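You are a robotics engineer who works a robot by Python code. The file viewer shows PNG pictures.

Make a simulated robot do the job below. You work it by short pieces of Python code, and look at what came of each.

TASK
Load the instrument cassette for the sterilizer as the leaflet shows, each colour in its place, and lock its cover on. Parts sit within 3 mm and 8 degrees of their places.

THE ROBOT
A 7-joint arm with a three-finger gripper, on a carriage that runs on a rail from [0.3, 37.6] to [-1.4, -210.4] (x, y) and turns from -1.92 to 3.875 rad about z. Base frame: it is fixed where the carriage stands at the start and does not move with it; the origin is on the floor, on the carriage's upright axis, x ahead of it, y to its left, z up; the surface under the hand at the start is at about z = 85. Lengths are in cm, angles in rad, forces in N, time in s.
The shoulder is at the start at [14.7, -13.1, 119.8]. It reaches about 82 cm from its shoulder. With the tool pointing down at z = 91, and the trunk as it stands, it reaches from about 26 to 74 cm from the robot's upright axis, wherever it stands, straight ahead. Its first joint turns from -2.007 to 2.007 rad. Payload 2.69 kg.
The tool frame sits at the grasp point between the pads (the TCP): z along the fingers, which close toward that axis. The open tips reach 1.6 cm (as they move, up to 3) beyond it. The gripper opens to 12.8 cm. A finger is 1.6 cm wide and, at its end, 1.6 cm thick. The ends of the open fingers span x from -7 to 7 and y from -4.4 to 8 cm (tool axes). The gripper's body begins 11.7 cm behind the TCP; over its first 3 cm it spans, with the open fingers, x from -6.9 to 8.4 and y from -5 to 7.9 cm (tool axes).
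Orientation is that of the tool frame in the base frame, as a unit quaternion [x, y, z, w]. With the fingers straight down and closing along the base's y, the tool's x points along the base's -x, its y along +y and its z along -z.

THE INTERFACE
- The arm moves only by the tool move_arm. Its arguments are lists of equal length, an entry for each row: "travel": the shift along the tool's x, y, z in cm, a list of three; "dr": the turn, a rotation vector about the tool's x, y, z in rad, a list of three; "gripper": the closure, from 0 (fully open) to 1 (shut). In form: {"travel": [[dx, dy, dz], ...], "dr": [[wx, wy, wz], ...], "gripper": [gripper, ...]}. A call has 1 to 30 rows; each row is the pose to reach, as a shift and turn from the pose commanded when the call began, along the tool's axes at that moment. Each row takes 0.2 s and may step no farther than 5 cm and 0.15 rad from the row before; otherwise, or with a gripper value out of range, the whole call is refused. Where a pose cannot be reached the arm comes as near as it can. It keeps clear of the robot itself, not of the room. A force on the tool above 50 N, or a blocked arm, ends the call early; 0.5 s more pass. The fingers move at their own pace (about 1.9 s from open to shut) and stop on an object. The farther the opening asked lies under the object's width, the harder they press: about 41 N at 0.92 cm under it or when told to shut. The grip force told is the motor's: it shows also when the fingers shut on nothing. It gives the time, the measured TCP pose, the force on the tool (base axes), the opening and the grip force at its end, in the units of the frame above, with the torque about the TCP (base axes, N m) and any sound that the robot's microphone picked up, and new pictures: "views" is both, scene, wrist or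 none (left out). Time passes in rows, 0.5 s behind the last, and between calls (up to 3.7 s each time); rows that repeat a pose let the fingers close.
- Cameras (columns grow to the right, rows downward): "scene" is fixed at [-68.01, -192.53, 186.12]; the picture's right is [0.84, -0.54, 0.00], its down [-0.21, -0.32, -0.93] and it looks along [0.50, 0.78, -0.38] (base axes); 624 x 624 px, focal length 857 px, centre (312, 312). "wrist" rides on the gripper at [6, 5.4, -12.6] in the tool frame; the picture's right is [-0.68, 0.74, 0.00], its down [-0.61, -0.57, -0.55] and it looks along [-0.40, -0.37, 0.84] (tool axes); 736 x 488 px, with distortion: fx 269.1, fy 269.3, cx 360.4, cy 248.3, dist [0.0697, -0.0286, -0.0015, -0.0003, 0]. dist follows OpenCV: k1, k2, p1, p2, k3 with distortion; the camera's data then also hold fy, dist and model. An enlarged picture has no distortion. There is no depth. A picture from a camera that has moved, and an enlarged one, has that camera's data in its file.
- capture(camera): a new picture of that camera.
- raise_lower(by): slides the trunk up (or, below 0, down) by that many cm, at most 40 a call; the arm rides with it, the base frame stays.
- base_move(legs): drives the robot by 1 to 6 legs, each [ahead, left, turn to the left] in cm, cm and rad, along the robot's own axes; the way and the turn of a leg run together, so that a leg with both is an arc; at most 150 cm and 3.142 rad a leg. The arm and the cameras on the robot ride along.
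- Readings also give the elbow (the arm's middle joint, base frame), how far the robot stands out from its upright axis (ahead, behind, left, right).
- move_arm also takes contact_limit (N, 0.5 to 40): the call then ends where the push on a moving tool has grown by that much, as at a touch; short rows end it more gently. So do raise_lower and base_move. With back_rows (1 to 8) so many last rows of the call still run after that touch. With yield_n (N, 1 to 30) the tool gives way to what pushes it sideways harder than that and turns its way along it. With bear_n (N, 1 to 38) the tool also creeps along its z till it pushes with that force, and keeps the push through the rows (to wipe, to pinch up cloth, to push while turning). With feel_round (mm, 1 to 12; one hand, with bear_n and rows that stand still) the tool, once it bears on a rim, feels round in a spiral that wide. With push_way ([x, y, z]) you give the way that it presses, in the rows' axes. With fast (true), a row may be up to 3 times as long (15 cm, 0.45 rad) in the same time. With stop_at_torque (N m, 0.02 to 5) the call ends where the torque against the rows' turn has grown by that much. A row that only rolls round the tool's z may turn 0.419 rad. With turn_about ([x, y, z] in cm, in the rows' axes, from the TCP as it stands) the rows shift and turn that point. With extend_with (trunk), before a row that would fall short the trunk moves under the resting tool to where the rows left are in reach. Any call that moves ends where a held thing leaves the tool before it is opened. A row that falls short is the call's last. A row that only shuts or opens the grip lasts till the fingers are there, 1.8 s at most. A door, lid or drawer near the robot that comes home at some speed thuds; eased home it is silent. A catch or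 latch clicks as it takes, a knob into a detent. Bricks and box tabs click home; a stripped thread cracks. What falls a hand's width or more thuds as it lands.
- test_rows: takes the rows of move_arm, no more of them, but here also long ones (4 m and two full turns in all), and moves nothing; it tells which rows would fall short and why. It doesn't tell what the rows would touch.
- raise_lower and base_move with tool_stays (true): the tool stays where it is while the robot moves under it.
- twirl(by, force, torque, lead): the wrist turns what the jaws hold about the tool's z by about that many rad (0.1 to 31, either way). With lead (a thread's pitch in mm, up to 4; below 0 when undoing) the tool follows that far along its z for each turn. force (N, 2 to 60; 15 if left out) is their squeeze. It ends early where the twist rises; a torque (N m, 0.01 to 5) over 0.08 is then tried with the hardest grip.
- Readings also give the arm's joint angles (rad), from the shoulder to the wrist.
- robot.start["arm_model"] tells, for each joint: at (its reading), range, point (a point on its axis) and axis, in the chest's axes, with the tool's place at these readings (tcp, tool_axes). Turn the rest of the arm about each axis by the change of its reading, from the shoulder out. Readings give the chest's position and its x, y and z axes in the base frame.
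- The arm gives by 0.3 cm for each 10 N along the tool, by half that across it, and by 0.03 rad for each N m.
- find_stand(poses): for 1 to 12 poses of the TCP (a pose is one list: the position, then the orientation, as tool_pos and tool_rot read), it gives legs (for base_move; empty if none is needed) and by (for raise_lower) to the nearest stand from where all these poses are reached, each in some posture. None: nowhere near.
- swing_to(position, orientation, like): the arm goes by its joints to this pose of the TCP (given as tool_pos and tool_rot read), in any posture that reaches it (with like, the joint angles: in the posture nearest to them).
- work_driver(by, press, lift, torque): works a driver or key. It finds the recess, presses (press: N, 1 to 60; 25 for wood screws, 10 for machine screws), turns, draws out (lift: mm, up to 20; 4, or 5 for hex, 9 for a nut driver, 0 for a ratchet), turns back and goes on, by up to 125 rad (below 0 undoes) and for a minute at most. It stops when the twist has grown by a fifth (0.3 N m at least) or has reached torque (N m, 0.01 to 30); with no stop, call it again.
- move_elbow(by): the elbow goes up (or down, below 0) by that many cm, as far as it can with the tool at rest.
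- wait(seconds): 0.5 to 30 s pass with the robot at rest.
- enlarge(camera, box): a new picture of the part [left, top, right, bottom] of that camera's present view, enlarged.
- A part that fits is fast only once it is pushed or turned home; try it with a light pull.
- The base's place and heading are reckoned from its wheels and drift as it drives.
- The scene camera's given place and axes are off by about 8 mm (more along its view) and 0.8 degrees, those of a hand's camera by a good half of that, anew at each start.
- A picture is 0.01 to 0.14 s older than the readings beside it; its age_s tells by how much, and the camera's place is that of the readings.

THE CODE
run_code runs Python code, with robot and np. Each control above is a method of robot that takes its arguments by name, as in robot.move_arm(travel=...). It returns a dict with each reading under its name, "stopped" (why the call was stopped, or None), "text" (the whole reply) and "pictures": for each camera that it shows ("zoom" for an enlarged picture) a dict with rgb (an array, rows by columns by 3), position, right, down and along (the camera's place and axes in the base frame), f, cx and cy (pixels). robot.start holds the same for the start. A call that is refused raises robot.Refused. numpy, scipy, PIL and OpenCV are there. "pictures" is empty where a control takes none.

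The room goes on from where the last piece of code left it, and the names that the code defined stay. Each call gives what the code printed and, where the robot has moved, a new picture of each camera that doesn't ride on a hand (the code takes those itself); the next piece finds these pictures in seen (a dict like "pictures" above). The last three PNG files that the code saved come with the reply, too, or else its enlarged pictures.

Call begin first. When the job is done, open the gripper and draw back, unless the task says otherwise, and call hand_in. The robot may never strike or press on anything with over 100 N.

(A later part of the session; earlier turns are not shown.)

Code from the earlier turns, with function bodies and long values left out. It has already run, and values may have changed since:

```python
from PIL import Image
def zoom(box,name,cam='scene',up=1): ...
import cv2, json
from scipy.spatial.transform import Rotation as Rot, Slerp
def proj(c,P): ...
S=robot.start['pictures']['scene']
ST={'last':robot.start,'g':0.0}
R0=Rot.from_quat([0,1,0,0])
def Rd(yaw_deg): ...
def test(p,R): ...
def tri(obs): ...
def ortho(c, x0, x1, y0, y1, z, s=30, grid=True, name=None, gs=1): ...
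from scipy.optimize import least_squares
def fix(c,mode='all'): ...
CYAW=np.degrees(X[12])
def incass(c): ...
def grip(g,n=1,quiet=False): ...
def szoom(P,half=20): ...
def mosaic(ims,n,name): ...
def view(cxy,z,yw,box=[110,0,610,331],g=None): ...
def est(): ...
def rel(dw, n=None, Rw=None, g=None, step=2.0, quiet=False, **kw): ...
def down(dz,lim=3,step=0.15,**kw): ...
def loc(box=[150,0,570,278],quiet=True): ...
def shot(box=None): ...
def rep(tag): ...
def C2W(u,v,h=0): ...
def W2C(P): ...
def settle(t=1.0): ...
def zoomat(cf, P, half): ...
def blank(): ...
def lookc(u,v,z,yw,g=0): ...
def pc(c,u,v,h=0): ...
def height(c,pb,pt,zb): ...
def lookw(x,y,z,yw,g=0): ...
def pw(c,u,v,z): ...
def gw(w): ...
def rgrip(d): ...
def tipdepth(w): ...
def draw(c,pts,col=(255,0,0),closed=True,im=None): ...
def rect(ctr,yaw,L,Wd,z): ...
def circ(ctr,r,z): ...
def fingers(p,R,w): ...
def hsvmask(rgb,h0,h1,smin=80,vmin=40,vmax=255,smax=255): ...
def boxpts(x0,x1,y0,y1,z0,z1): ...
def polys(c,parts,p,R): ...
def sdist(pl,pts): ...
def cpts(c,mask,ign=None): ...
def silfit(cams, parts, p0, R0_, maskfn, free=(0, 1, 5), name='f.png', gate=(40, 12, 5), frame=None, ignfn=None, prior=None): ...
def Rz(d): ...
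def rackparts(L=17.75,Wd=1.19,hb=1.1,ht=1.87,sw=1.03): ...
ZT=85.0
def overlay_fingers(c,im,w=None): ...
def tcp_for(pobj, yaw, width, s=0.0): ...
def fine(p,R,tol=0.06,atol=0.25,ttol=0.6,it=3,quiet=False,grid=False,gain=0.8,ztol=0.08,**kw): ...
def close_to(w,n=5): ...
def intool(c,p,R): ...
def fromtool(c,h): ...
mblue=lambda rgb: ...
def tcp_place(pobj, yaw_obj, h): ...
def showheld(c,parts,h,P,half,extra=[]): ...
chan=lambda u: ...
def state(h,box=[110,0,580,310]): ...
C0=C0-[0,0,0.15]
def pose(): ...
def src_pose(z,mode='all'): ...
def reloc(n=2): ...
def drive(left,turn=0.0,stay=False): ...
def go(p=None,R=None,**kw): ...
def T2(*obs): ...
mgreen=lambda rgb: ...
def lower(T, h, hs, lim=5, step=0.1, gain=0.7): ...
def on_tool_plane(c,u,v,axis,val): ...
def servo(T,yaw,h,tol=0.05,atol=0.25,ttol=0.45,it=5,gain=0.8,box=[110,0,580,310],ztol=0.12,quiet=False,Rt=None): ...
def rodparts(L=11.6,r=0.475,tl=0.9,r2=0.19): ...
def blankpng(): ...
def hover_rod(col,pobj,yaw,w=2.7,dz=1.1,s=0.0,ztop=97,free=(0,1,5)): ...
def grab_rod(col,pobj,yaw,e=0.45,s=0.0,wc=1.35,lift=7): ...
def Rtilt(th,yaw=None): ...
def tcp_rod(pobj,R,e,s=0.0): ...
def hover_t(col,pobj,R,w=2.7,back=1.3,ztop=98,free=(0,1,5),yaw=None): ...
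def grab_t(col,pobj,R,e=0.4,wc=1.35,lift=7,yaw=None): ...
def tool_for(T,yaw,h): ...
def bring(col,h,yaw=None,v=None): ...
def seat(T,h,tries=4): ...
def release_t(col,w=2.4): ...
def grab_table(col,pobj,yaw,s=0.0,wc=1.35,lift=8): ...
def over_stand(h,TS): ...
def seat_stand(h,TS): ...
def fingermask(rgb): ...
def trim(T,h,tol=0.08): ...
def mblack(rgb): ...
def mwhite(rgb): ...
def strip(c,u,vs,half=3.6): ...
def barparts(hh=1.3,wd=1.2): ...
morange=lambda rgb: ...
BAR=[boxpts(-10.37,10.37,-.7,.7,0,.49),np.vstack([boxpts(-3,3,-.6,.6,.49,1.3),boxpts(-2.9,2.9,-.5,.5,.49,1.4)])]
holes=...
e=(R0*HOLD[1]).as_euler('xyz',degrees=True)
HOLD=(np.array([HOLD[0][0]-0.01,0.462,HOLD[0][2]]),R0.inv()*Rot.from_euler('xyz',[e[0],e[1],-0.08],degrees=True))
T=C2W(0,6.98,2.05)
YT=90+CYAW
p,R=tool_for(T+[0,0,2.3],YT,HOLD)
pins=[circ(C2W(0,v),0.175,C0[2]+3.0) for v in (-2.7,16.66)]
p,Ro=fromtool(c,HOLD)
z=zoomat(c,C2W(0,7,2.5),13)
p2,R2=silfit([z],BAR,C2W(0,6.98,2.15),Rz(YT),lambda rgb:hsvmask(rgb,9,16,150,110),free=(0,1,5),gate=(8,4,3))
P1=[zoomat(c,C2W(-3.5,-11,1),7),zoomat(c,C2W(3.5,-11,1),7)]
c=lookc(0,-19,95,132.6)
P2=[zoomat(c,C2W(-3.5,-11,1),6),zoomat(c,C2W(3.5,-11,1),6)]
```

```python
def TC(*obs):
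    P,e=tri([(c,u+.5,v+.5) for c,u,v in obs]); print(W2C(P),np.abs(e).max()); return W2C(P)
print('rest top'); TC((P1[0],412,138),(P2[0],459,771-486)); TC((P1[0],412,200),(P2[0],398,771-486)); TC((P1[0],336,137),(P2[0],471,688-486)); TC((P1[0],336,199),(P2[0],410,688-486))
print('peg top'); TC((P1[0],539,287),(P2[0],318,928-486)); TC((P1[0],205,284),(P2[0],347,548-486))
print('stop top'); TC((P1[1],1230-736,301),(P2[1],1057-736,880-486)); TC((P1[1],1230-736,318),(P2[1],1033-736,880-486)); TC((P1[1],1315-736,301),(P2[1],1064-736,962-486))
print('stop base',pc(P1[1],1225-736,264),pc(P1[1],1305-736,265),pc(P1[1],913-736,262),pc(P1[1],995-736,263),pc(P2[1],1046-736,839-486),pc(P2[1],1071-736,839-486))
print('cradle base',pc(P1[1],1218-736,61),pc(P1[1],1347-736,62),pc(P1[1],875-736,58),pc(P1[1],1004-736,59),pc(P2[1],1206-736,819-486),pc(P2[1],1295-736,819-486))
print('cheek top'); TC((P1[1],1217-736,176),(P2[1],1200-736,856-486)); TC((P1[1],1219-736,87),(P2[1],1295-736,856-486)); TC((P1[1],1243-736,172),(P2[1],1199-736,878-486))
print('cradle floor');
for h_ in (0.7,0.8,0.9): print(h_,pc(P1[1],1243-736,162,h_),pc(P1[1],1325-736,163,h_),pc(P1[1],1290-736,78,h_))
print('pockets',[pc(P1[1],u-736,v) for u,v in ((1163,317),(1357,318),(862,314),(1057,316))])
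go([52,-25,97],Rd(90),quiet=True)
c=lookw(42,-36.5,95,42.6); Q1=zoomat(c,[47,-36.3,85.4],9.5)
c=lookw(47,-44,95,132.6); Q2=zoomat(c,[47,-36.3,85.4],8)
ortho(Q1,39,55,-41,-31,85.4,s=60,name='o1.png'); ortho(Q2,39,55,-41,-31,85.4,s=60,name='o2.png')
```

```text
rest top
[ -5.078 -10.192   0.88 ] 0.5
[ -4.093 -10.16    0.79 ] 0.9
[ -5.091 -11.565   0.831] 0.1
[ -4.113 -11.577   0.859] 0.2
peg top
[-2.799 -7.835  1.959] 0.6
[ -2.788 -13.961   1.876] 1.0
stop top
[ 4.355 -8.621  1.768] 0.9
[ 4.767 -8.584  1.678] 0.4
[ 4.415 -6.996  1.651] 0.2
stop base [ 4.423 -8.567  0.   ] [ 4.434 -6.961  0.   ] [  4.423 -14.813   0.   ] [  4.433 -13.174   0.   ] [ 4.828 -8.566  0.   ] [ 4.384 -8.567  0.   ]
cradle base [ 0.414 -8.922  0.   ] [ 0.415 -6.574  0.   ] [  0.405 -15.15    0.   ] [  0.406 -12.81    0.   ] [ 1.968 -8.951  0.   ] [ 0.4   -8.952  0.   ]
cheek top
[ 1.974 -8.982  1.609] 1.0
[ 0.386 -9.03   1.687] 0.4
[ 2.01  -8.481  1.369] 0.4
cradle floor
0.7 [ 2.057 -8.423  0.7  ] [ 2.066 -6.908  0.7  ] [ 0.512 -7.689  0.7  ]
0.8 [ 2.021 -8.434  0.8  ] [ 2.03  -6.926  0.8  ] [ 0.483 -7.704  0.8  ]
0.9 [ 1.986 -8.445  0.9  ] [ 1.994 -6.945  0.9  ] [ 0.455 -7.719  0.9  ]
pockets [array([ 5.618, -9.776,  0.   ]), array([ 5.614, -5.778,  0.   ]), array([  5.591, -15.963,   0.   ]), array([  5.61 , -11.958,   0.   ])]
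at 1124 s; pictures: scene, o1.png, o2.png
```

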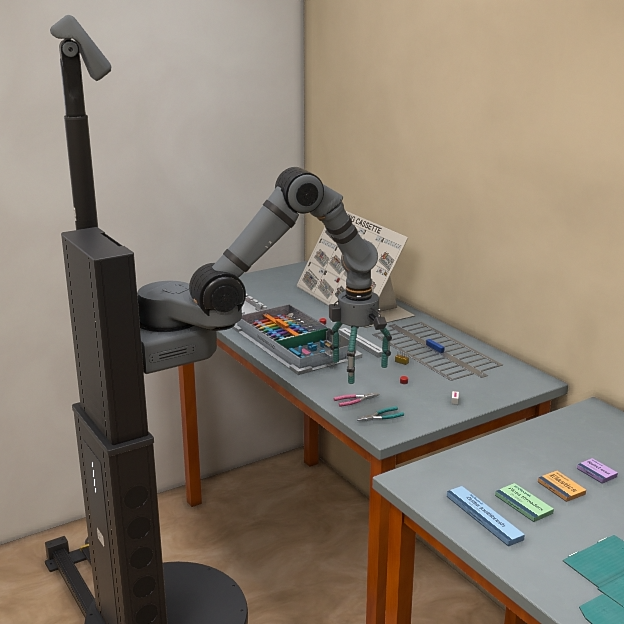

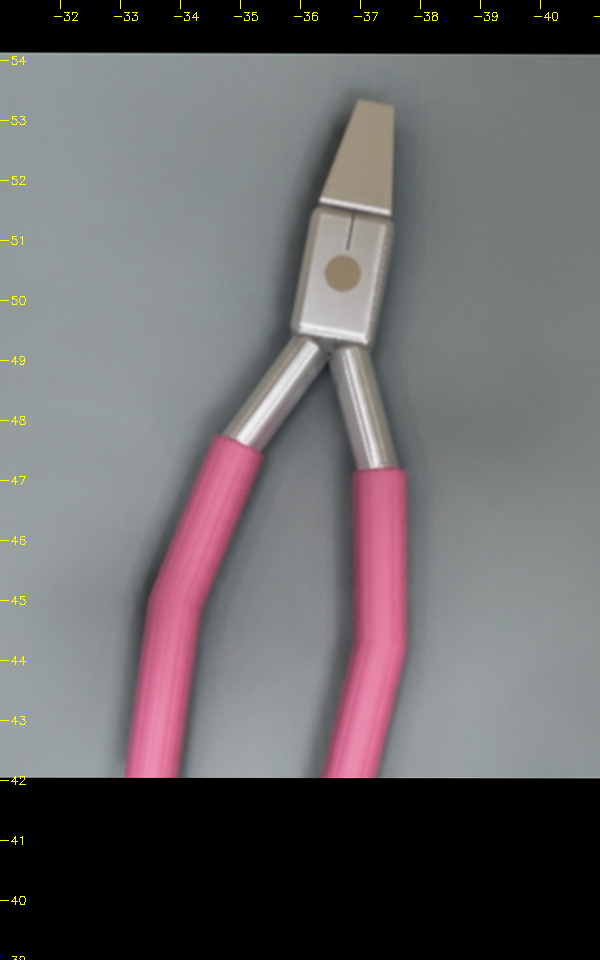

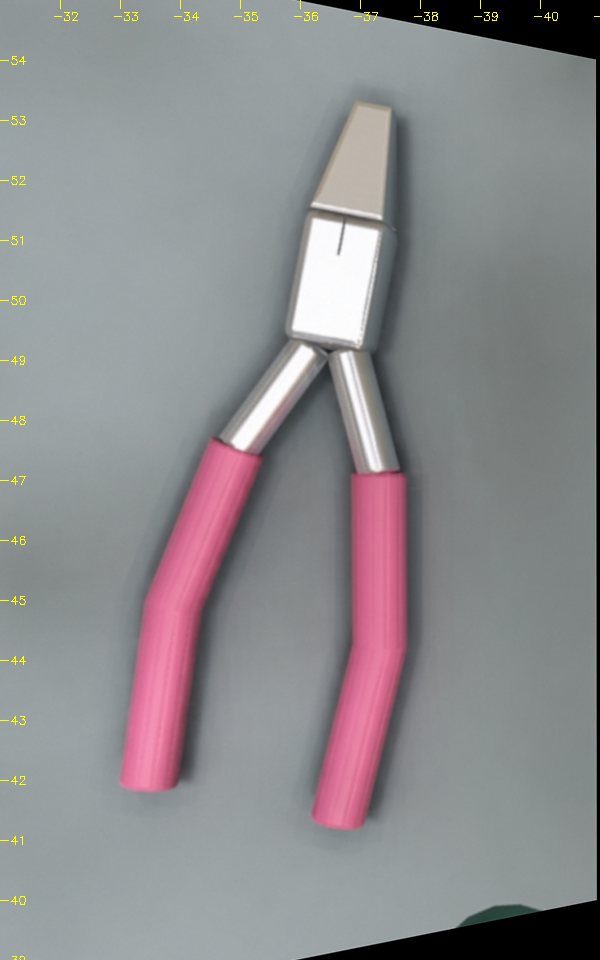

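```python
def cyl(a,b,r,n=16):
    a=np.array(a,float);b=np.array(b,float); d=(b-a)/np.linalg.norm(b-a); e1=np.cross(d,[0,0,1]); e1/=np.linalg.norm(e1); e2=np.cross(d,e1)
    return np.array([q+r*(np.cos(t)*e1+np.sin(t)*e2) for q in (a,b) for t in np.linspace(0,2*np.pi,n+1)[:-1]])
HP=np.array([[-3.07,1.2],[-5.9,1.76],[-8.97,1.62]]); HR=0.44
def plparts(HP=HP,HR=HR): return [cyl([HP[i,0],s*HP[i,1],0],[HP[i+1,0],s*HP[i+1,1],0],HR) for s in (1,-1) for i in (0,1)]
PL=plparts(); PLH=[boxpts(-1.05,1.05,-.675,.675,-.43,.43),np.vstack([boxpts(1.1,1.1,-.6,.6,-.38,.38),boxpts(2.95,2.95,-.31,.31,-.2,.2)])]
mpink=lambda rgb:hsvmask(rgb,158,177,70,40); mteal=lambda rgb:hsvmask(rgb,84,95,110,30)
none=lambda rgb:np.zeros(rgb.shape[:2],bool)
pP,RP=silfit([Q1,Q2],PL,[50.38,-36.68,85.44],Rz(-10.53),mpink,free=(0,1,2,5),gate=(15,6,3))
ims=[]
for c in (Q1,Q2):
    im=c['rgb'].copy()
    for q in polys(c,PL+PLH,pP,RP): cv2.polylines(im,[np.round((q-.5)*16).astype(np.int32)],True,(255,0,0),1,cv2.LINE_AA,4)
    ims.append(im)
mosaic(ims,2,'f.png')
def sd_line(P,a,b):
    d=(b-a)/np.linalg.norm(b-a); return (P-a)@np.array([d[1],-d[0]])   # + is outside
def pl_grip(s):
    def res(x):
        c=x[:2]; ps=x[2]; r=x[3]; F=[c+r*np.array([np.cos(ps+t),np.sin(ps+t)]) for t in np.radians([-90,30,150])]
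        D=HR+0.8
        return [sd_line(F[0],HP[0],HP[1])+D,sd_line(F[0],HP[1],HP[2])+D,sd_line(F[1],HP[0],HP[1])-D,sd_line(F[2],HP[1],HP[2])-D]
    x=least_squares(res,[-5.9,2.1,0,1.6]).x
    return np.array([x[0],s*x[1]]), (180+np.degrees(x[2]) if s>0 else -np.degrees(x[2])), 2*(x[3]-0.8)
print(pl_grip(1),pl_grip(-1))
```

```text
fit [ 50.35  -36.717  85.387] rpy [  0.      0.    -10.767] n [533, 552] med|e| 0.52 bias -0.06
(array([-5.877,  2.067]), np.float64(175.70897296419702), np.float64(1.513227444944826)) (array([-5.877, -2.067]), np.float64(4.291027035802989), np.float64(1.513227444944826))
at 1124 s; pictures: f.png
```

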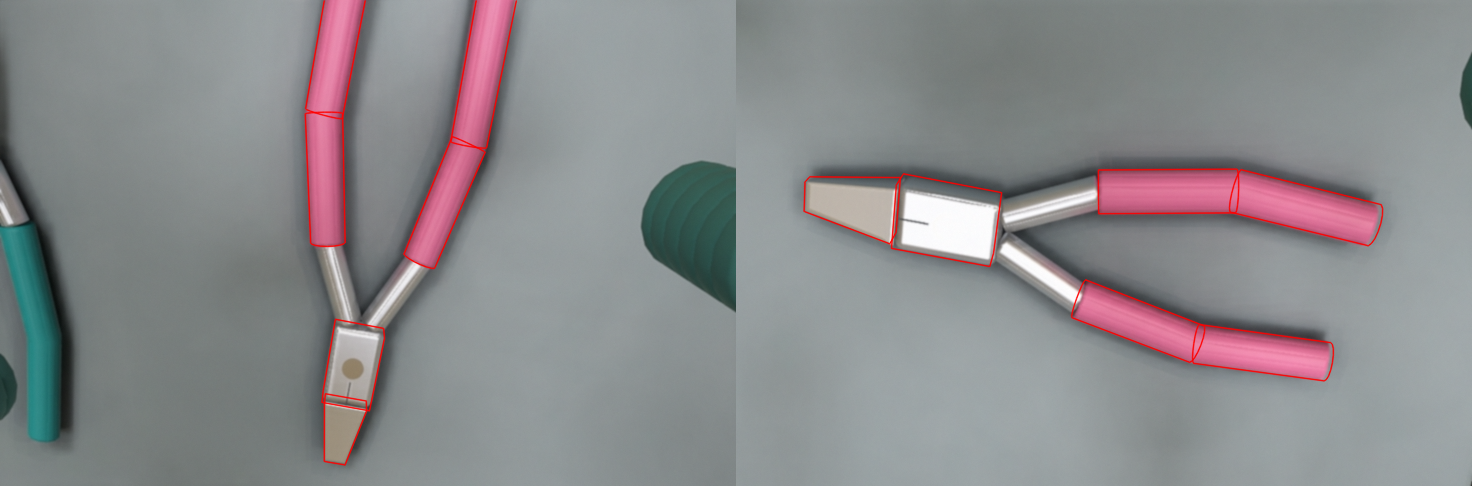

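```python
def pl_pose(p,R,s):
    g,dy,w=pl_grip(s); yaw=R.as_euler('xyz',degrees=True)[2]; return (p+R.apply([*g,0]))[:2],Rd(yaw+dy)
def pl_down(p,Ro,s,mask,ignfn=None,w=2.6):
    pxy,R=pl_pose(p,Ro,s); td=tipdepth(w)
    go([*pxy,96],R,g=gw(w),quiet=True); settle(0.5); go([*pxy,ZT+td+1.5],R,step=1,contact_limit=3,quiet=True); fine([*pxy,ZT+td+1.4],R,tol=0.12,it=2,quiet=True)
    c=fix(shot([170,30,620,327])); p2,R2=silfit([c],PL,p,Ro,mask,gate=(15,6,3),ignfn=ignfn,name='f1.png')
    Image.fromarray(overlay_fingers(c,np.array(Image.open('f1.png')))).save('f1.png')
    if np.linalg.norm(p2-p)>0.35: print('moved'); return None
    pxy,R=pl_pose((p+p2)/2,Ro,s)
    r=go([*pxy,ZT+td+0.3],R,step=0.25,contact_limit=3)
    if r['stopped']: return None
    fine([*pxy,ZT+td+0.3],R,tol=0.08,ztol=0.15,it=2,contact_limit=3)
    r=down(0.7,lim=2.5,step=0.05); settle(0.6)
    c=fix(shot([170,30,620,327])); zr=c['p'][2]-td+HR; print('touch',zr-HR)
    p2,R2=silfit([c],PL,[*p2[:2],zr],R2,mask,gate=(15,6,3),ignfn=ignfn); print('grip point off',pl_pose(p2,R2,s)[0]-c['p'][:2])
    Image.fromarray(overlay_fingers(c,np.array(Image.open('f.png')))).save('f.png')
    return p2,R2
pP[2]=ZT+HR-0.02
res_=pl_down(pP,RP,-1,mpink)
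```

```text
fit [ 50.392 -36.808  85.42 ] rpy [  0.      0.    -11.074] n [229] med|e| 0.47 bias -0.29
t 1135.9 pos [ 44.54 -37.8   88.17] yaw -6.4 z [ 0.002 -0.    -1.   ] F [-0.2, -0.3, 0.5] T [0.0, 0.03, -0.02] w 2.63 ff 0.0 stop None 
  fine 0 err [-0.209  0.012  0.141] [-0.059  0.072  0.095] 
  fine 1 err [-0.072 -0.072 -0.041] [-0.093  0.117  0.106] 
t 1141.0 pos [ 44.29 -37.61  87.95] yaw -6.4 z [ 0.002 -0.    -1.   ] F [0.0, 0.4, -0.4] T [0.01, 0.04, -0.04] w 2.63 ff 0.0 stop stopped in row 9: the force on the tool changed by as much as was asked; the commanded pose now lies on the row's line, as far along as the tool got 
touch 84.96571652416192
fit [ 50.408 -36.783  85.406] rpy [  0.      0.    -10.892] n [247] med|e| 0.40 bias -0.31
grip point off [-0.002  0.085]
at 1142 s; pictures: scene, f1.png, f.png
```

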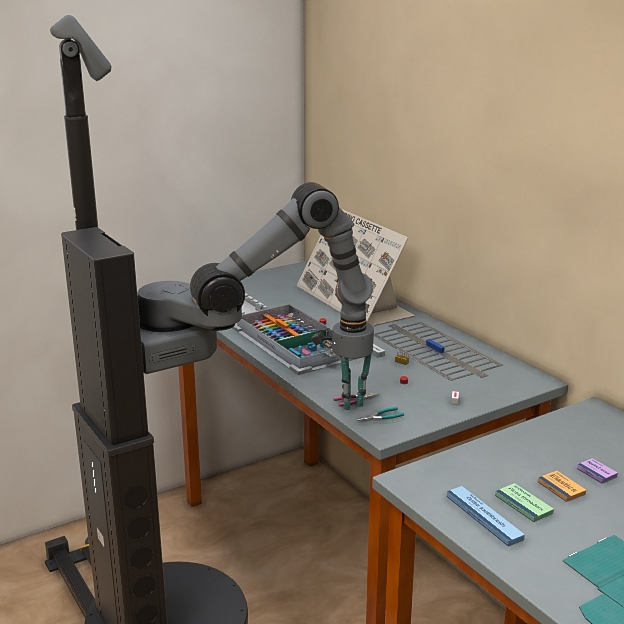

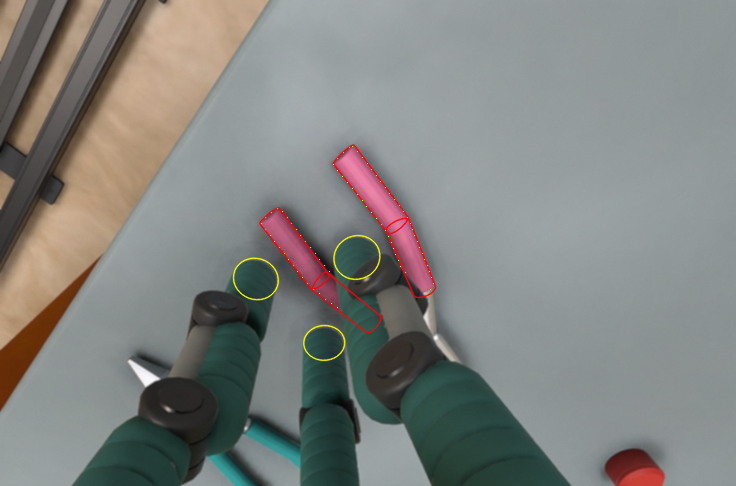

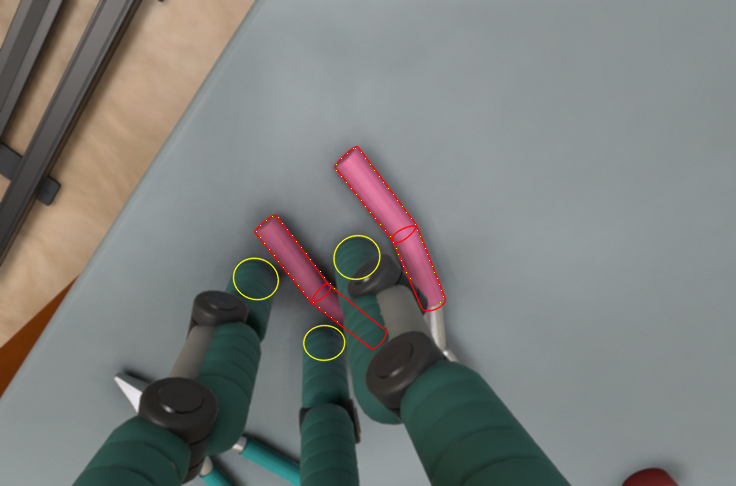

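```python
def pl_take(p2,R2,mask,ignfn=None):
    close_to(0.85,6); settle(0.8)
    c=fix(shot([170,30,620,327])); zs=[zoomat(c,p2+R2.apply([-5.5,0,0]),5.5)]
    p3,R3=silfit(zs,PL,p2,R2,mask,gate=(25,10,4),ignfn=ignfn,name='f0.png'); h=intool(c,p3,R3); print('on table',h[0],(R0*h[1]).as_euler('xyz',degrees=True))
    rel([0,0,1.2],step=0.25,contact_limit=8); settle(0.8); print(ST['last'].get('mean force'),ST['last']['ft_torque'])
    c=fix(shot([170,30,620,327])); p,Ro=fromtool(c,h)
    mosaic([showheld(c,PL+PLH,h,p+Ro.apply([-5.5,0,0]),5.5),showheld(c,PL+PLH,h,p+Ro.apply([0,0,0]),4)],2,'m.png')
    u,v=proj(S,p+Ro.apply([-3,0,0])); zoom([float(u-32),float(v-36),float(u+36),float(v+32)],'s.png',up=1.5)
    return h
HOLD=pl_take(*res_,mpink)
```

```text
t 1143.1 pos [ 44.28 -37.73  87.96] yaw -6.4 z [ 0.002 -0.    -1.   ] F [-0.3, -0.1, 0.6] T [-0.02, 0.02, 0.02] w 1.54 ff 24.4 stop None 
fit [ 50.393 -36.986  85.406] rpy [  0.      0.    -11.597] n [515] med|e| 0.97 bias -0.12
on table [-6.035  1.477  2.548] [-0.091  0.063 -5.052]
t 1145.4 pos [ 44.26 -37.77  89.07] yaw -6.4 z [ 0.002 -0.    -1.   ] F [-0.4, -0.2, -0.4] T [-0.01, 0.03, 0.01] w 1.54 ff 25.0 stop None 
[0.07, 0.15, -0.89] [0.0, 0.02, 0.02]
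at 1146 s; pictures: scene, f0.png, m.png, s.png
```

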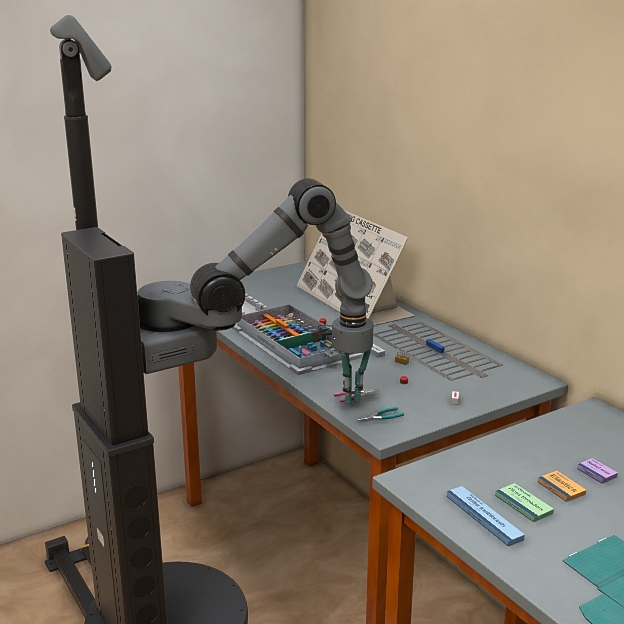

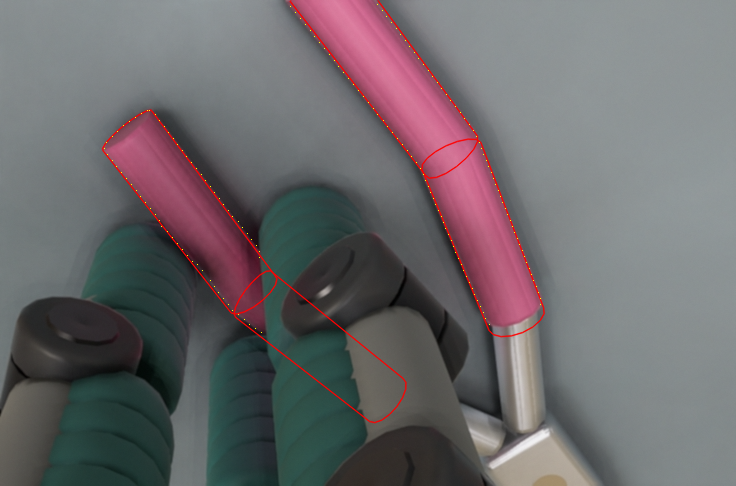

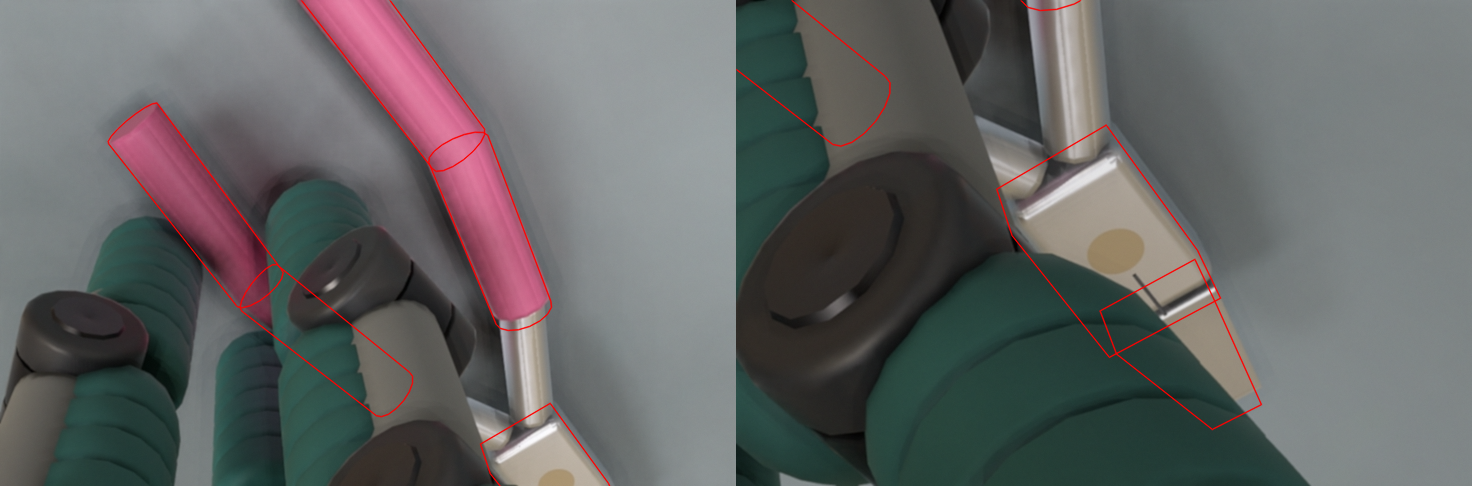

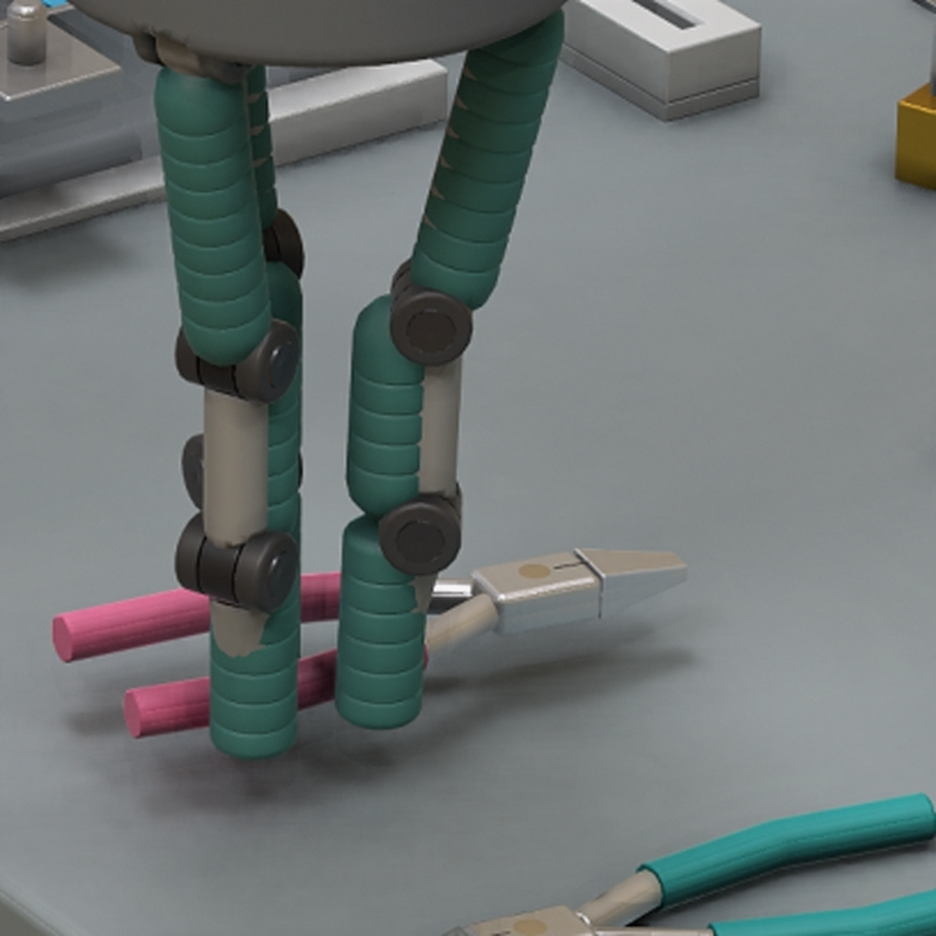

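```python
c=fix(shot([170,30,620,327])); p,Ro=fromtool(c,HOLD); z=zoomat(c,p,4)
print('pivot dot in plier frame',Ro.inv().apply(pw(z,1116-736,251,p[2]+0.43)-p), 'nose corner',Ro.inv().apply(pw(z,1260-736,388,p[2]+0.2)-p))
rel([0,0,7.5],step=1.5,quiet=True)
T=C2W(1.24,-7.77,1.26); YT=CYAW
p,R=tool_for(T+[0,0,7],YT,HOLD); print(test(p,R)); go(p,R,step=2,astep=0.08); settle(0.5)
p,R=tool_for(T+[0,0,3.3],YT,HOLD); go(p,R,step=0.8,contact_limit=4)
c=servo(T+[0,0,3.2],YT,HOLD,tol=0.1,atol=0.3,it=2,ztol=0.3)
c,r=lower(T,HOLD,[1.25],lim=3)
c=servo(T+[0,0,1.15],YT,HOLD,tol=0.05,atol=0.3,it=4)
p,Ro=fromtool(c,HOLD); cr=lambda v:[rect(C2W(1.2,v),CYAW,1.6,1.45,C0[2]+1.65)]
mosaic([showheld(c,PL+PLH,HOLD,p,4,cr(-7.77)),c['rgb']],2,'m.png')
zoom([285,315,345,375],'s.png',up=1.5)
```

```text
pivot dot in plier frame [-0.192  0.09   0.43 ] nose corner [2.724 0.409 0.199]
every row is in reach
t 1151.4 pos [48.26 -6.39 96.13] yaw 4.8 z [ 0.006  0.006 -1.   ] F [-0.4, 0.3, -1.2] T [0.0, 0.04, 0.05] w 1.54 ff 24.6 stop None 
t 1153.7 pos [48.18 -6.45 92.26] yaw 4.7 z [ 0.002  0.004 -1.   ] F [0.0, 0.7, -0.4] T [-0.01, 0.0, 0.01] w 1.54 ff 24.3 stop None 
  servo 0 err [-0.06  -0.145 -0.121] [-0.118  0.002 -0.003] 50
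  servo 1 err [ 0.011 -0.021  0.043] [-0.122  0.013 -0.007] 53
t 1160.6 pos [48.07 -6.65 90.27] yaw 4.7 z [ 0.002  0.004 -1.   ] F [0.6, 0.1, 0.2] T [-0.01, 0.03, -0.01] w 1.54 ff 24.5 stop None 
  held at [ 1.15  -7.896  2.511] rpy [ 0.121 -0.022 -0.   ] F [-0.22, -0.09, -0.86] T [0.0, 0.01, -0.01] n 50
  servo 0 err [ 0.091  0.129 -0.099] [-0.118  0.018  0.002] 50
  servo 1 err [-0.005 -0.036  0.067] [-0.122  0.006  0.002] 47
at 1164 s; pictures: scene, m.png, s.png
```

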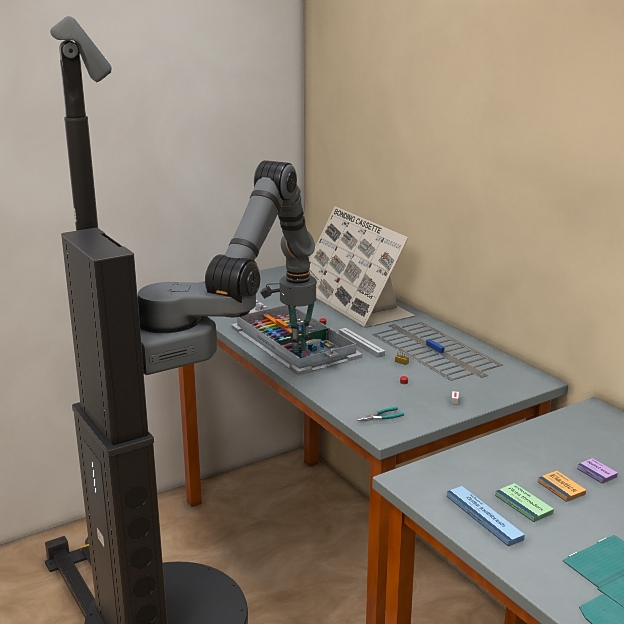

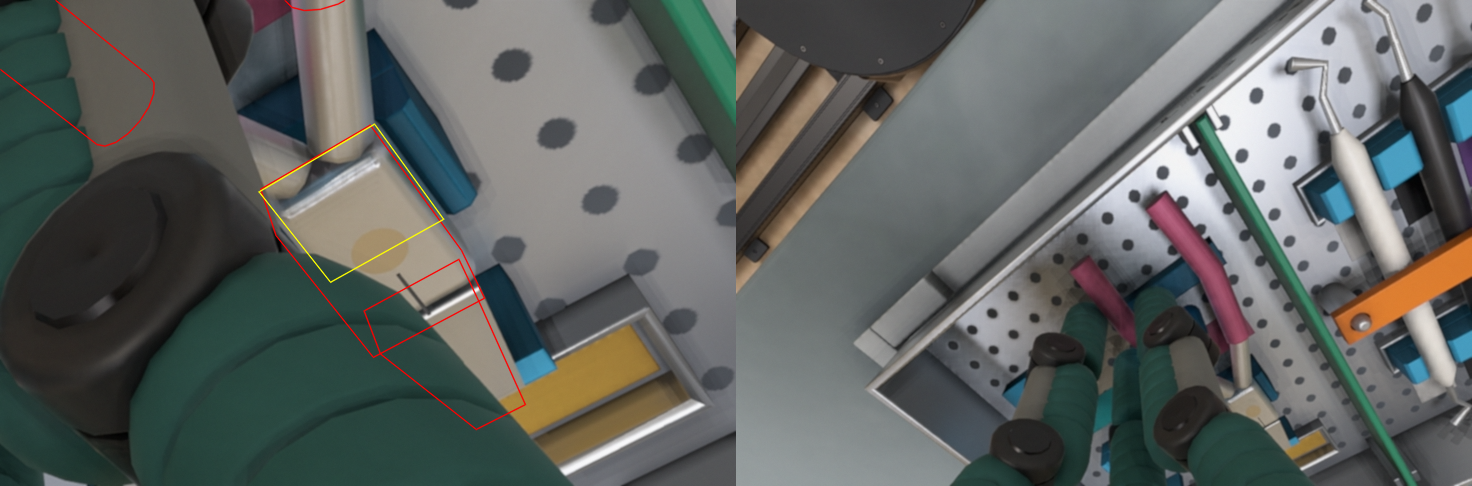

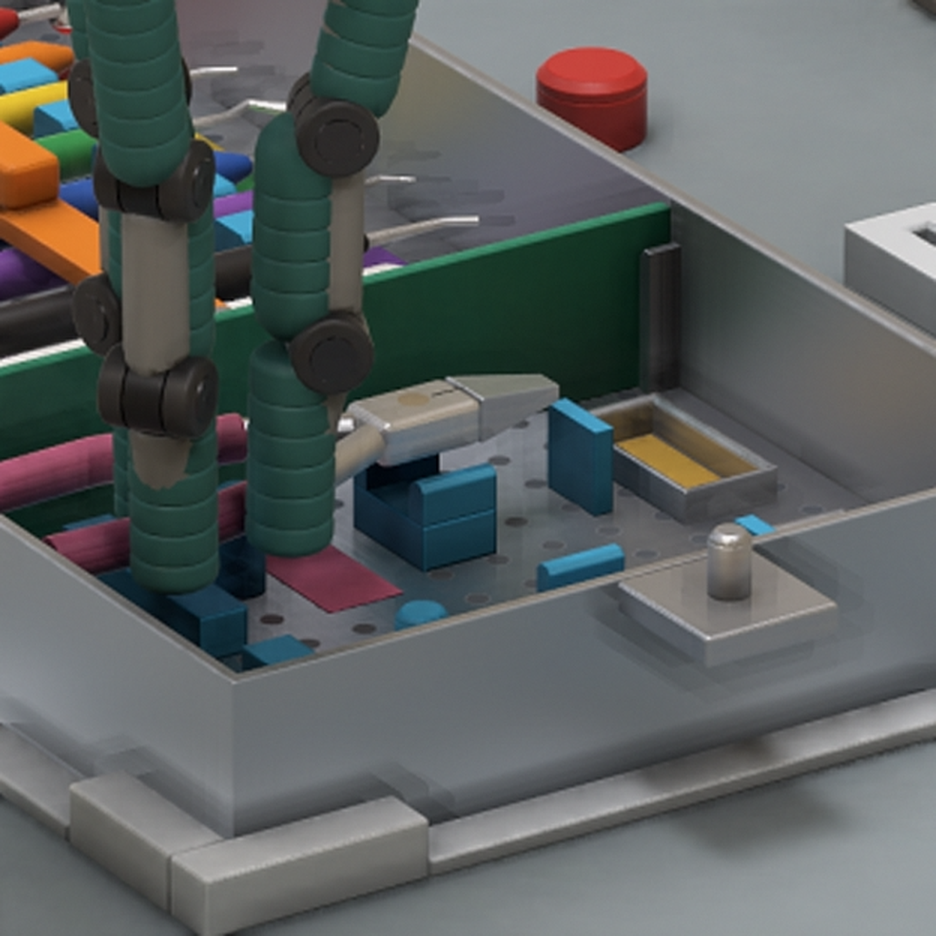

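```python
c,r=lower(T,HOLD,[0.5,-0.25],lim=3,step=0.06)
p,Ro=fromtool(c,HOLD)
mosaic([showheld(c,PL+PLH,HOLD,p,4,cr(-7.77)),c['rgb']],2,'m.png')
zoom([285,315,345,375],'s.png',up=1.5)
```

```text
t 1166.6 pos [48.07 -6.54 89.68] yaw 4.7 z [-0.004 -0.004 -1.   ] F [-0.2, -0.4, -1.1] T [-0.02, 0.01, -0.02] w 1.54 ff 24.5 stop None 
  held at [ 1.185 -7.833  1.898] rpy [-0.306  0.213 -0.031] F [0.09, -0.3, -0.61] T [-0.02, 0.04, -0.04] n 47
t 1170.2 pos [48.24 -6.55 89.11] yaw 4.6 z [-0.002 -0.004 -1.   ] F [0.8, -0.2, 0.4] T [-0.01, -0.01, -0.04] w 1.54 ff 24.9 stop stopped in row 12: the force on the tool changed by as much as was asked; the commanded pose now lies on the row's line, as far along as the tool got 
  held at [ 1.323 -7.821  1.322] rpy [-0.302  0.183 -0.048] F [0.27, 0.19, -0.41] T [-0.03, 0.01, -0.05] n 45
at 1171 s; pictures: scene, m.png, s.png
```

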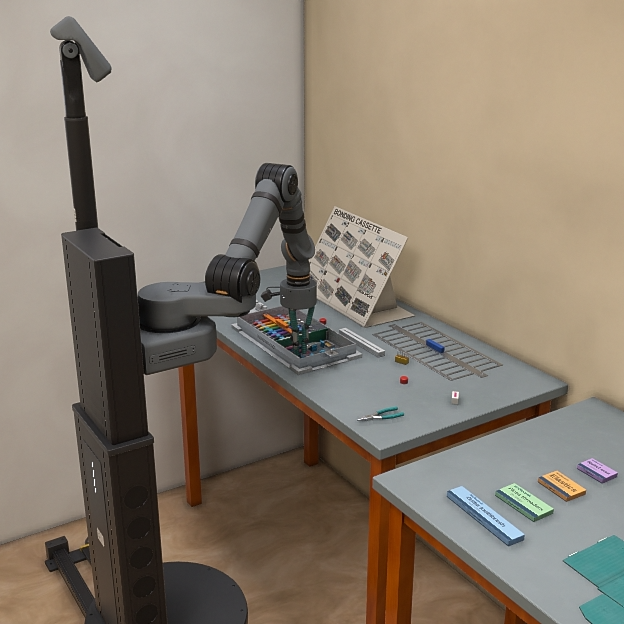

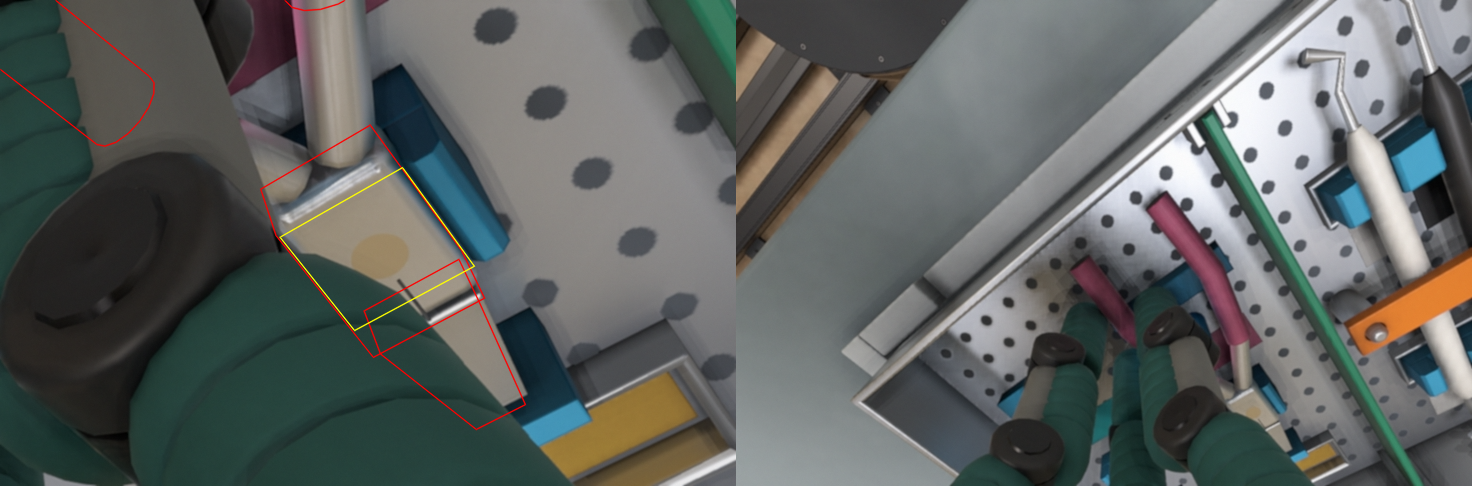

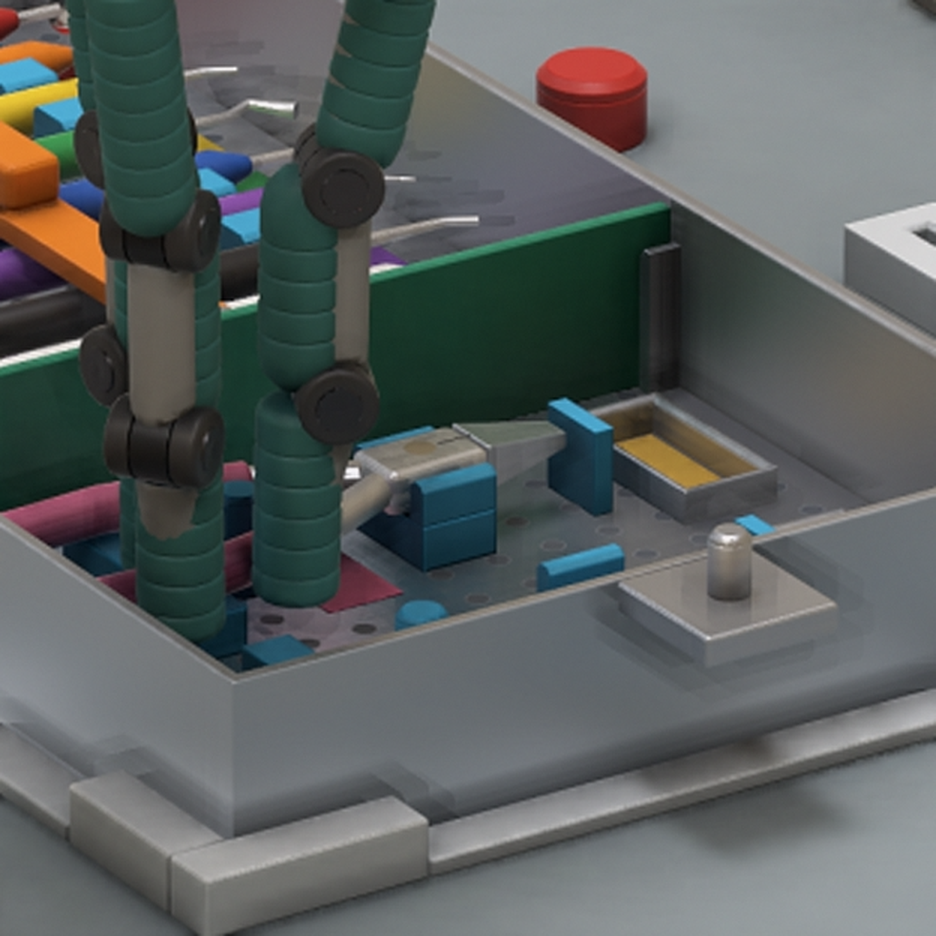

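```python
r=down(0.25,lim=3,step=0.05); c=state(HOLD)
close_to(2.2,6); rel([0,0,1.5],step=0.25,contact_limit=3); rel([0,0,6],quiet=True)
c=lookc(-3,-10,96,42.6); W1=zoomat(c,C2W(-1,-8,1.3),11)
c=lookc(-1,-15,96,132.6); W2=zoomat(c,C2W(-1,-8,1.3),8.5)
im1=ortho(incass(W1),-9,9,-12,-3.5,1.7,s=55); im2=ortho(incass(W2),-9,9,-12,-3.5,1.7,s=55); mosaic([im1,im2],2,'o1.png')
```

```text
t 1172.2 pos [48.21 -6.56 89.11] yaw 4.7 z [-0.004 -0.004 -1.   ] F [-0.3, 0.2, 0.0] T [0.02, 0.04, -0.03] w 1.54 ff 24.8 stop stopped in row 3: the force on the tool changed by as much as was asked; the commanded pose now lies on the row's line, as far along as the tool got 
  held at [ 1.305 -7.823  1.319] rpy [-0.3    0.221 -0.018] F [-0.34, -0.14, 0.19] T [-0.03, 0.01, -0.02] n 45
t 1175.1 pos [48.23 -6.56 89.14] yaw 4.7 z [-0.004 -0.004 -1.   ] F [0.1, 0.2, 0.7] T [0.0, 0.01, 0.02] w 2.16 ff 0.3 stop None 
t 1176.7 pos [48.12 -6.46 90.71] yaw 4.7 z [-0.004 -0.004 -1.   ] F [-0.9, 0.1, 0.0] T [0.05, 0.0, -0.01] w 2.16 ff 0.1 stop None 
loc n 47 corr [-0.025  0.007  0.056] [-0.004  0.003 -0.015]
loc n 72 corr [-0.043  0.058  0.072] [-0.03   0.001  0.001]
at 1185 s; pictures: scene, o1.png
```

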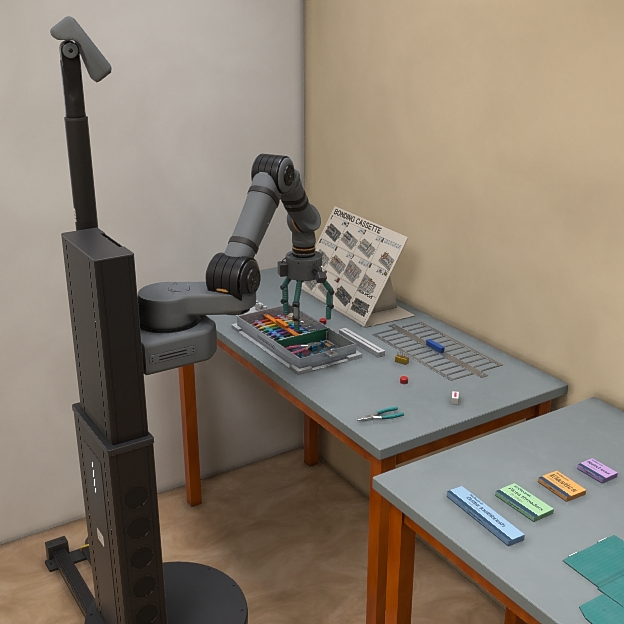

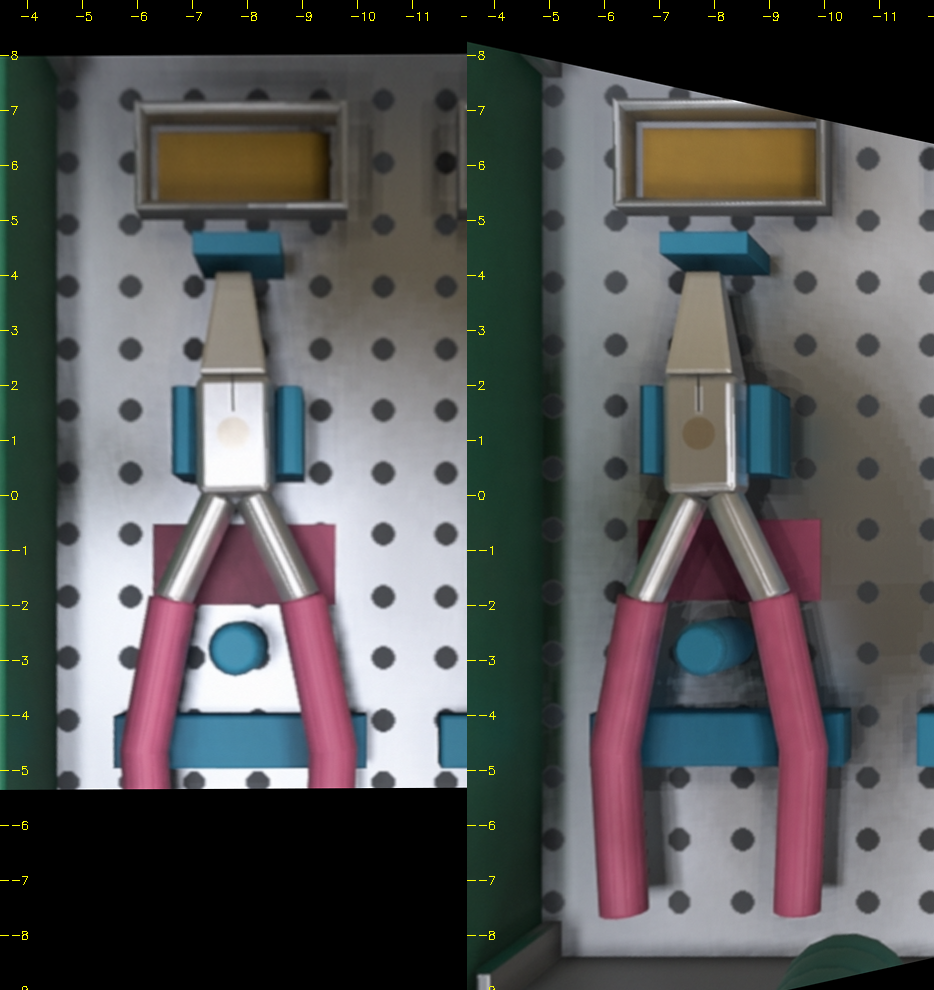

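```python
import inspect
print(pose())
print(PL)
```

```text
(array([51.792, -3.708, 95.72 ]), Rotation.from_matrix(array([[ 0.675, -0.738, -0.001],
                            [-0.738, -0.675,  0.007],
                            [-0.006, -0.004, -1.   ]])))
[array([[-2.985,  1.632,  0.   ],
       [-2.991,  1.599, -0.168],
       [-3.01 ,  1.505, -0.311],
       [-3.037,  1.365, -0.407],
       [-3.07 ,  1.2  , -0.44 ],
       [-3.103,  1.035, -0.407],
       [-3.13 ,  0.895, -0.311],
       [-3.149,  0.801, -0.168],
       [-3.155,  0.768, -0.   ],
       [-3.149,  0.801,  0.168],
       [-3.13 ,  0.895,  0.311],
       [-3.103,  1.035,  0.407],
       [-3.07 ,  1.2  ,  0.44 ],
       [-3.037,  1.365,  0.407],
       [-3.01 ,  1.505,  0.311],
       [-2.991,  1.599,  0.168],
       [-5.815,  2.192,  0.   ],
       [-5.821,  2.159, -0.168],
       [-5.84 ,  2.065, -0.311],
       [-5.867,  1.925, -0.407],
       [-5.9  ,  1.76 , -0.44 ],
       [-5.933,  1.595, -0.407],
       [-5.96 ,  1.455, -0.311],
       [-5.979,  1.361, -0.168],
       [-5.985,  1.328, -0.   ],
       [-5.979,  1.361,  0.168],
       [-5.96 ,  1.455,  0.311],
       [-5.933,  1.595,  0.407],
       [-5.9  ,  1.76 ,  0.44 ],
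       [-5.867,  1.925,  0.407],
       [-5.84 ,  2.065,  0.311],
       [-5.821,  2.159,  0.168]]), array([[-5.92 ,  2.2  ,  0.   ],
       [-5.919,  2.166, -0.168],
       [-5.914,  2.071, -0.311],
       [-5.908,  1.928, -0.407],
       [-5.9  ,  1.76 , -0.44 ],
       [-5.892,  1.592, -0.407],
       [-5.886,  1.449, -0.311],
       [-5.881,  1.354, -0.168],
       [-5.88 ,  1.32 , -0.   ],
       [-5.881,  1.354,  0.168],
       [-5.886,  1.449,  0.311],
       [-5.892,  1.592,  0.407],
       [-5.9  ,  1.76 ,  0.44 ],
       [-5.908,  1.928,  0.407],
       [-5.914,  2.071,  0.311],
       [-5.919,  2.166,  0.168],
       [-8.99 ,  2.06 ,  0.   ],
       [-8.989,  2.026, -0.168],
       [-8.984,  1.931, -0.311],
       [-8.978,  1.788, -0.407],
       [-8.97 ,  1.62 , -0.44 ],
       [-8.962,  1.452, -0.407],
       [-8.956,  1.309, -0.311],
       [-8.951,  1.214, -0.168],
       [-8.95 ,  1.18 , -0.   ],
       [-8.951,  1.214,  0.168],
       [-8.956,  1.309,  0.311],
       [-8.962,  1.452,  0.407],
       [-8.97 ,  1.62 ,  0.44 ],
       [-8.978,  1.788,  0.407],
       [-8.984,  1.931,  0.311],
       [-8.989,  2.026,  0.168]]), array([[-3.155, -0.768,  0.   ],
       [-3.149, -0.801, -0.168],
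       [-3.13 , -0.895, -0.311],
       [-3.103, -1.035, -0.407],
       [-3.07 , -1.2  , -0.44 ],
       [-3.037, -1.365, -0.407],
       [-3.01 , -1.505, -0.311],
       [-2.991, -1.599, -0.168],
       [-2.985, -1.632, -0.   ],
       [-2.991, -1.599,  0.168],
       [-3.01 , -1.505,  0.311],
       [-3.037, -1.365,  0.407],
       [-3.07 , -1.2  ,  0.44 ],
       [-3.103, -1.035,  0.407],
       [-3.13 , -0.895,  0.311],
       [-3.149, -0.801,  0.168],
       [-5.985, -1.328,  0.   ],
       [-5.979, -1.361, -0.168],
       [-5.96 , -1.455, -0.311],
       [-5.933, -1.595, -0.407],
       [-5.9  , -1.76 , -0.44 ],
       [-5.867, -1.925, -0.407],
       [-5.84 , -2.065, -0.311],
       [-5.821, -2.159, -0.168],
       [-5.815, -2.192, -0.   ],
       [-5.821, -2.159,  0.168],
       [-5.84 , -2.065,  0.311],
       [-5.867, -1.925,  0.407],
       [-5.9  , -1.76 ,  0.44 ],
       [-5.933, -1.595,  0.407],
       [-5.96 , -1.455,  0.311],
       [-5.979, -1.361,  0.168]]), array([[-5.88 , -1.32 ,  0.   ],
       [-5.881, -1.354, -0.168],
       [-5.886, -1.449, -0.311],
       [-5.892, -1.592, -0.407],
       [-5.9  , -1.76 , -0.44 ],
       [-5.908, -1.928, -0.407],
       [-5.914, -2.071, -0.311],
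       [-5.919, -2.166, -0.168],
       [-5.92 , -2.2  , -0.   ],
       [-5.919, -2.166,  0.168],
       [-5.914, -2.071,  0.311],
       [-5.908, -1.928,  0.407],
       [-5.9  , -1.76 ,  0.44 ],
       [-5.892, -1.592,  0.407],
       [-5.886, -1.449,  0.311],
       [-5.881, -1.354,  0.168],
       [-8.95 , -1.18 ,  0.   ],
       [-8.951, -1.214, -0.168],
       [-8.956, -1.309, -0.311],
       [-8.962, -1.452, -0.407],
       [-8.97 , -1.62 , -0.44 ],
       [-8.978, -1.788, -0.407],
       [-8.984, -1.931, -0.311],
       [-8.989, -2.026, -0.168],
       [-8.99 , -2.06 , -0.   ],
       [-8.989, -2.026,  0.168],
       [-8.984, -1.931,  0.311],
       [-8.978, -1.788,  0.407],
       [-8.97 , -1.62 ,  0.44 ],
       [-8.962, -1.452,  0.407],
       [-8.956, -1.309,  0.311],
       [-8.951, -1.214,  0.168]])]
at 1185 s; pictures: none, as the robot has not moved
```

```python
print(ST['last']['joint angles'])
p,R=pose(); go([p[0],p[1],101],R,quiet=True)
drive(-12)
c=lookc(-5,-10,99,42.6); reloc(1)
ca=lookw(49,-44,99,42.6)
Image.fromarray(ca['rgb']).save('a.png')
ortho(ca,36,76,-60,-20,85.5,s=20,name='o.png')
```

```text
[0.499, -1.061, 0.668, 1.803, -0.192, 0.775, -1.969]
t 1187.2 pos [ 51.87 -15.84 101.21] yaw 132.5 z [-0.003  0.003 -1.   ] F [0.9, 0.2, -0.3] T [-0.01, 0.02, 0.01] w 12.78 ff 0.0 stop None 
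[-0.04, -28.33, -0.011] [0.461, -1.014, 0.546, 1.763, -0.253, 0.97, -2.028]
loc n 73 corr [-0.035 -0.011  0.047] [ 0.    -0.01   0.003]
reloc 73 [-5. -9.] [7. 7.] [-0.038 -0.012  0.049] [ 0.001 -0.02   0.003] drift [-0.081  0.064  0.   ] -0.08247909939112126
at 1196 s; pictures: scene, a.png, o.png
```

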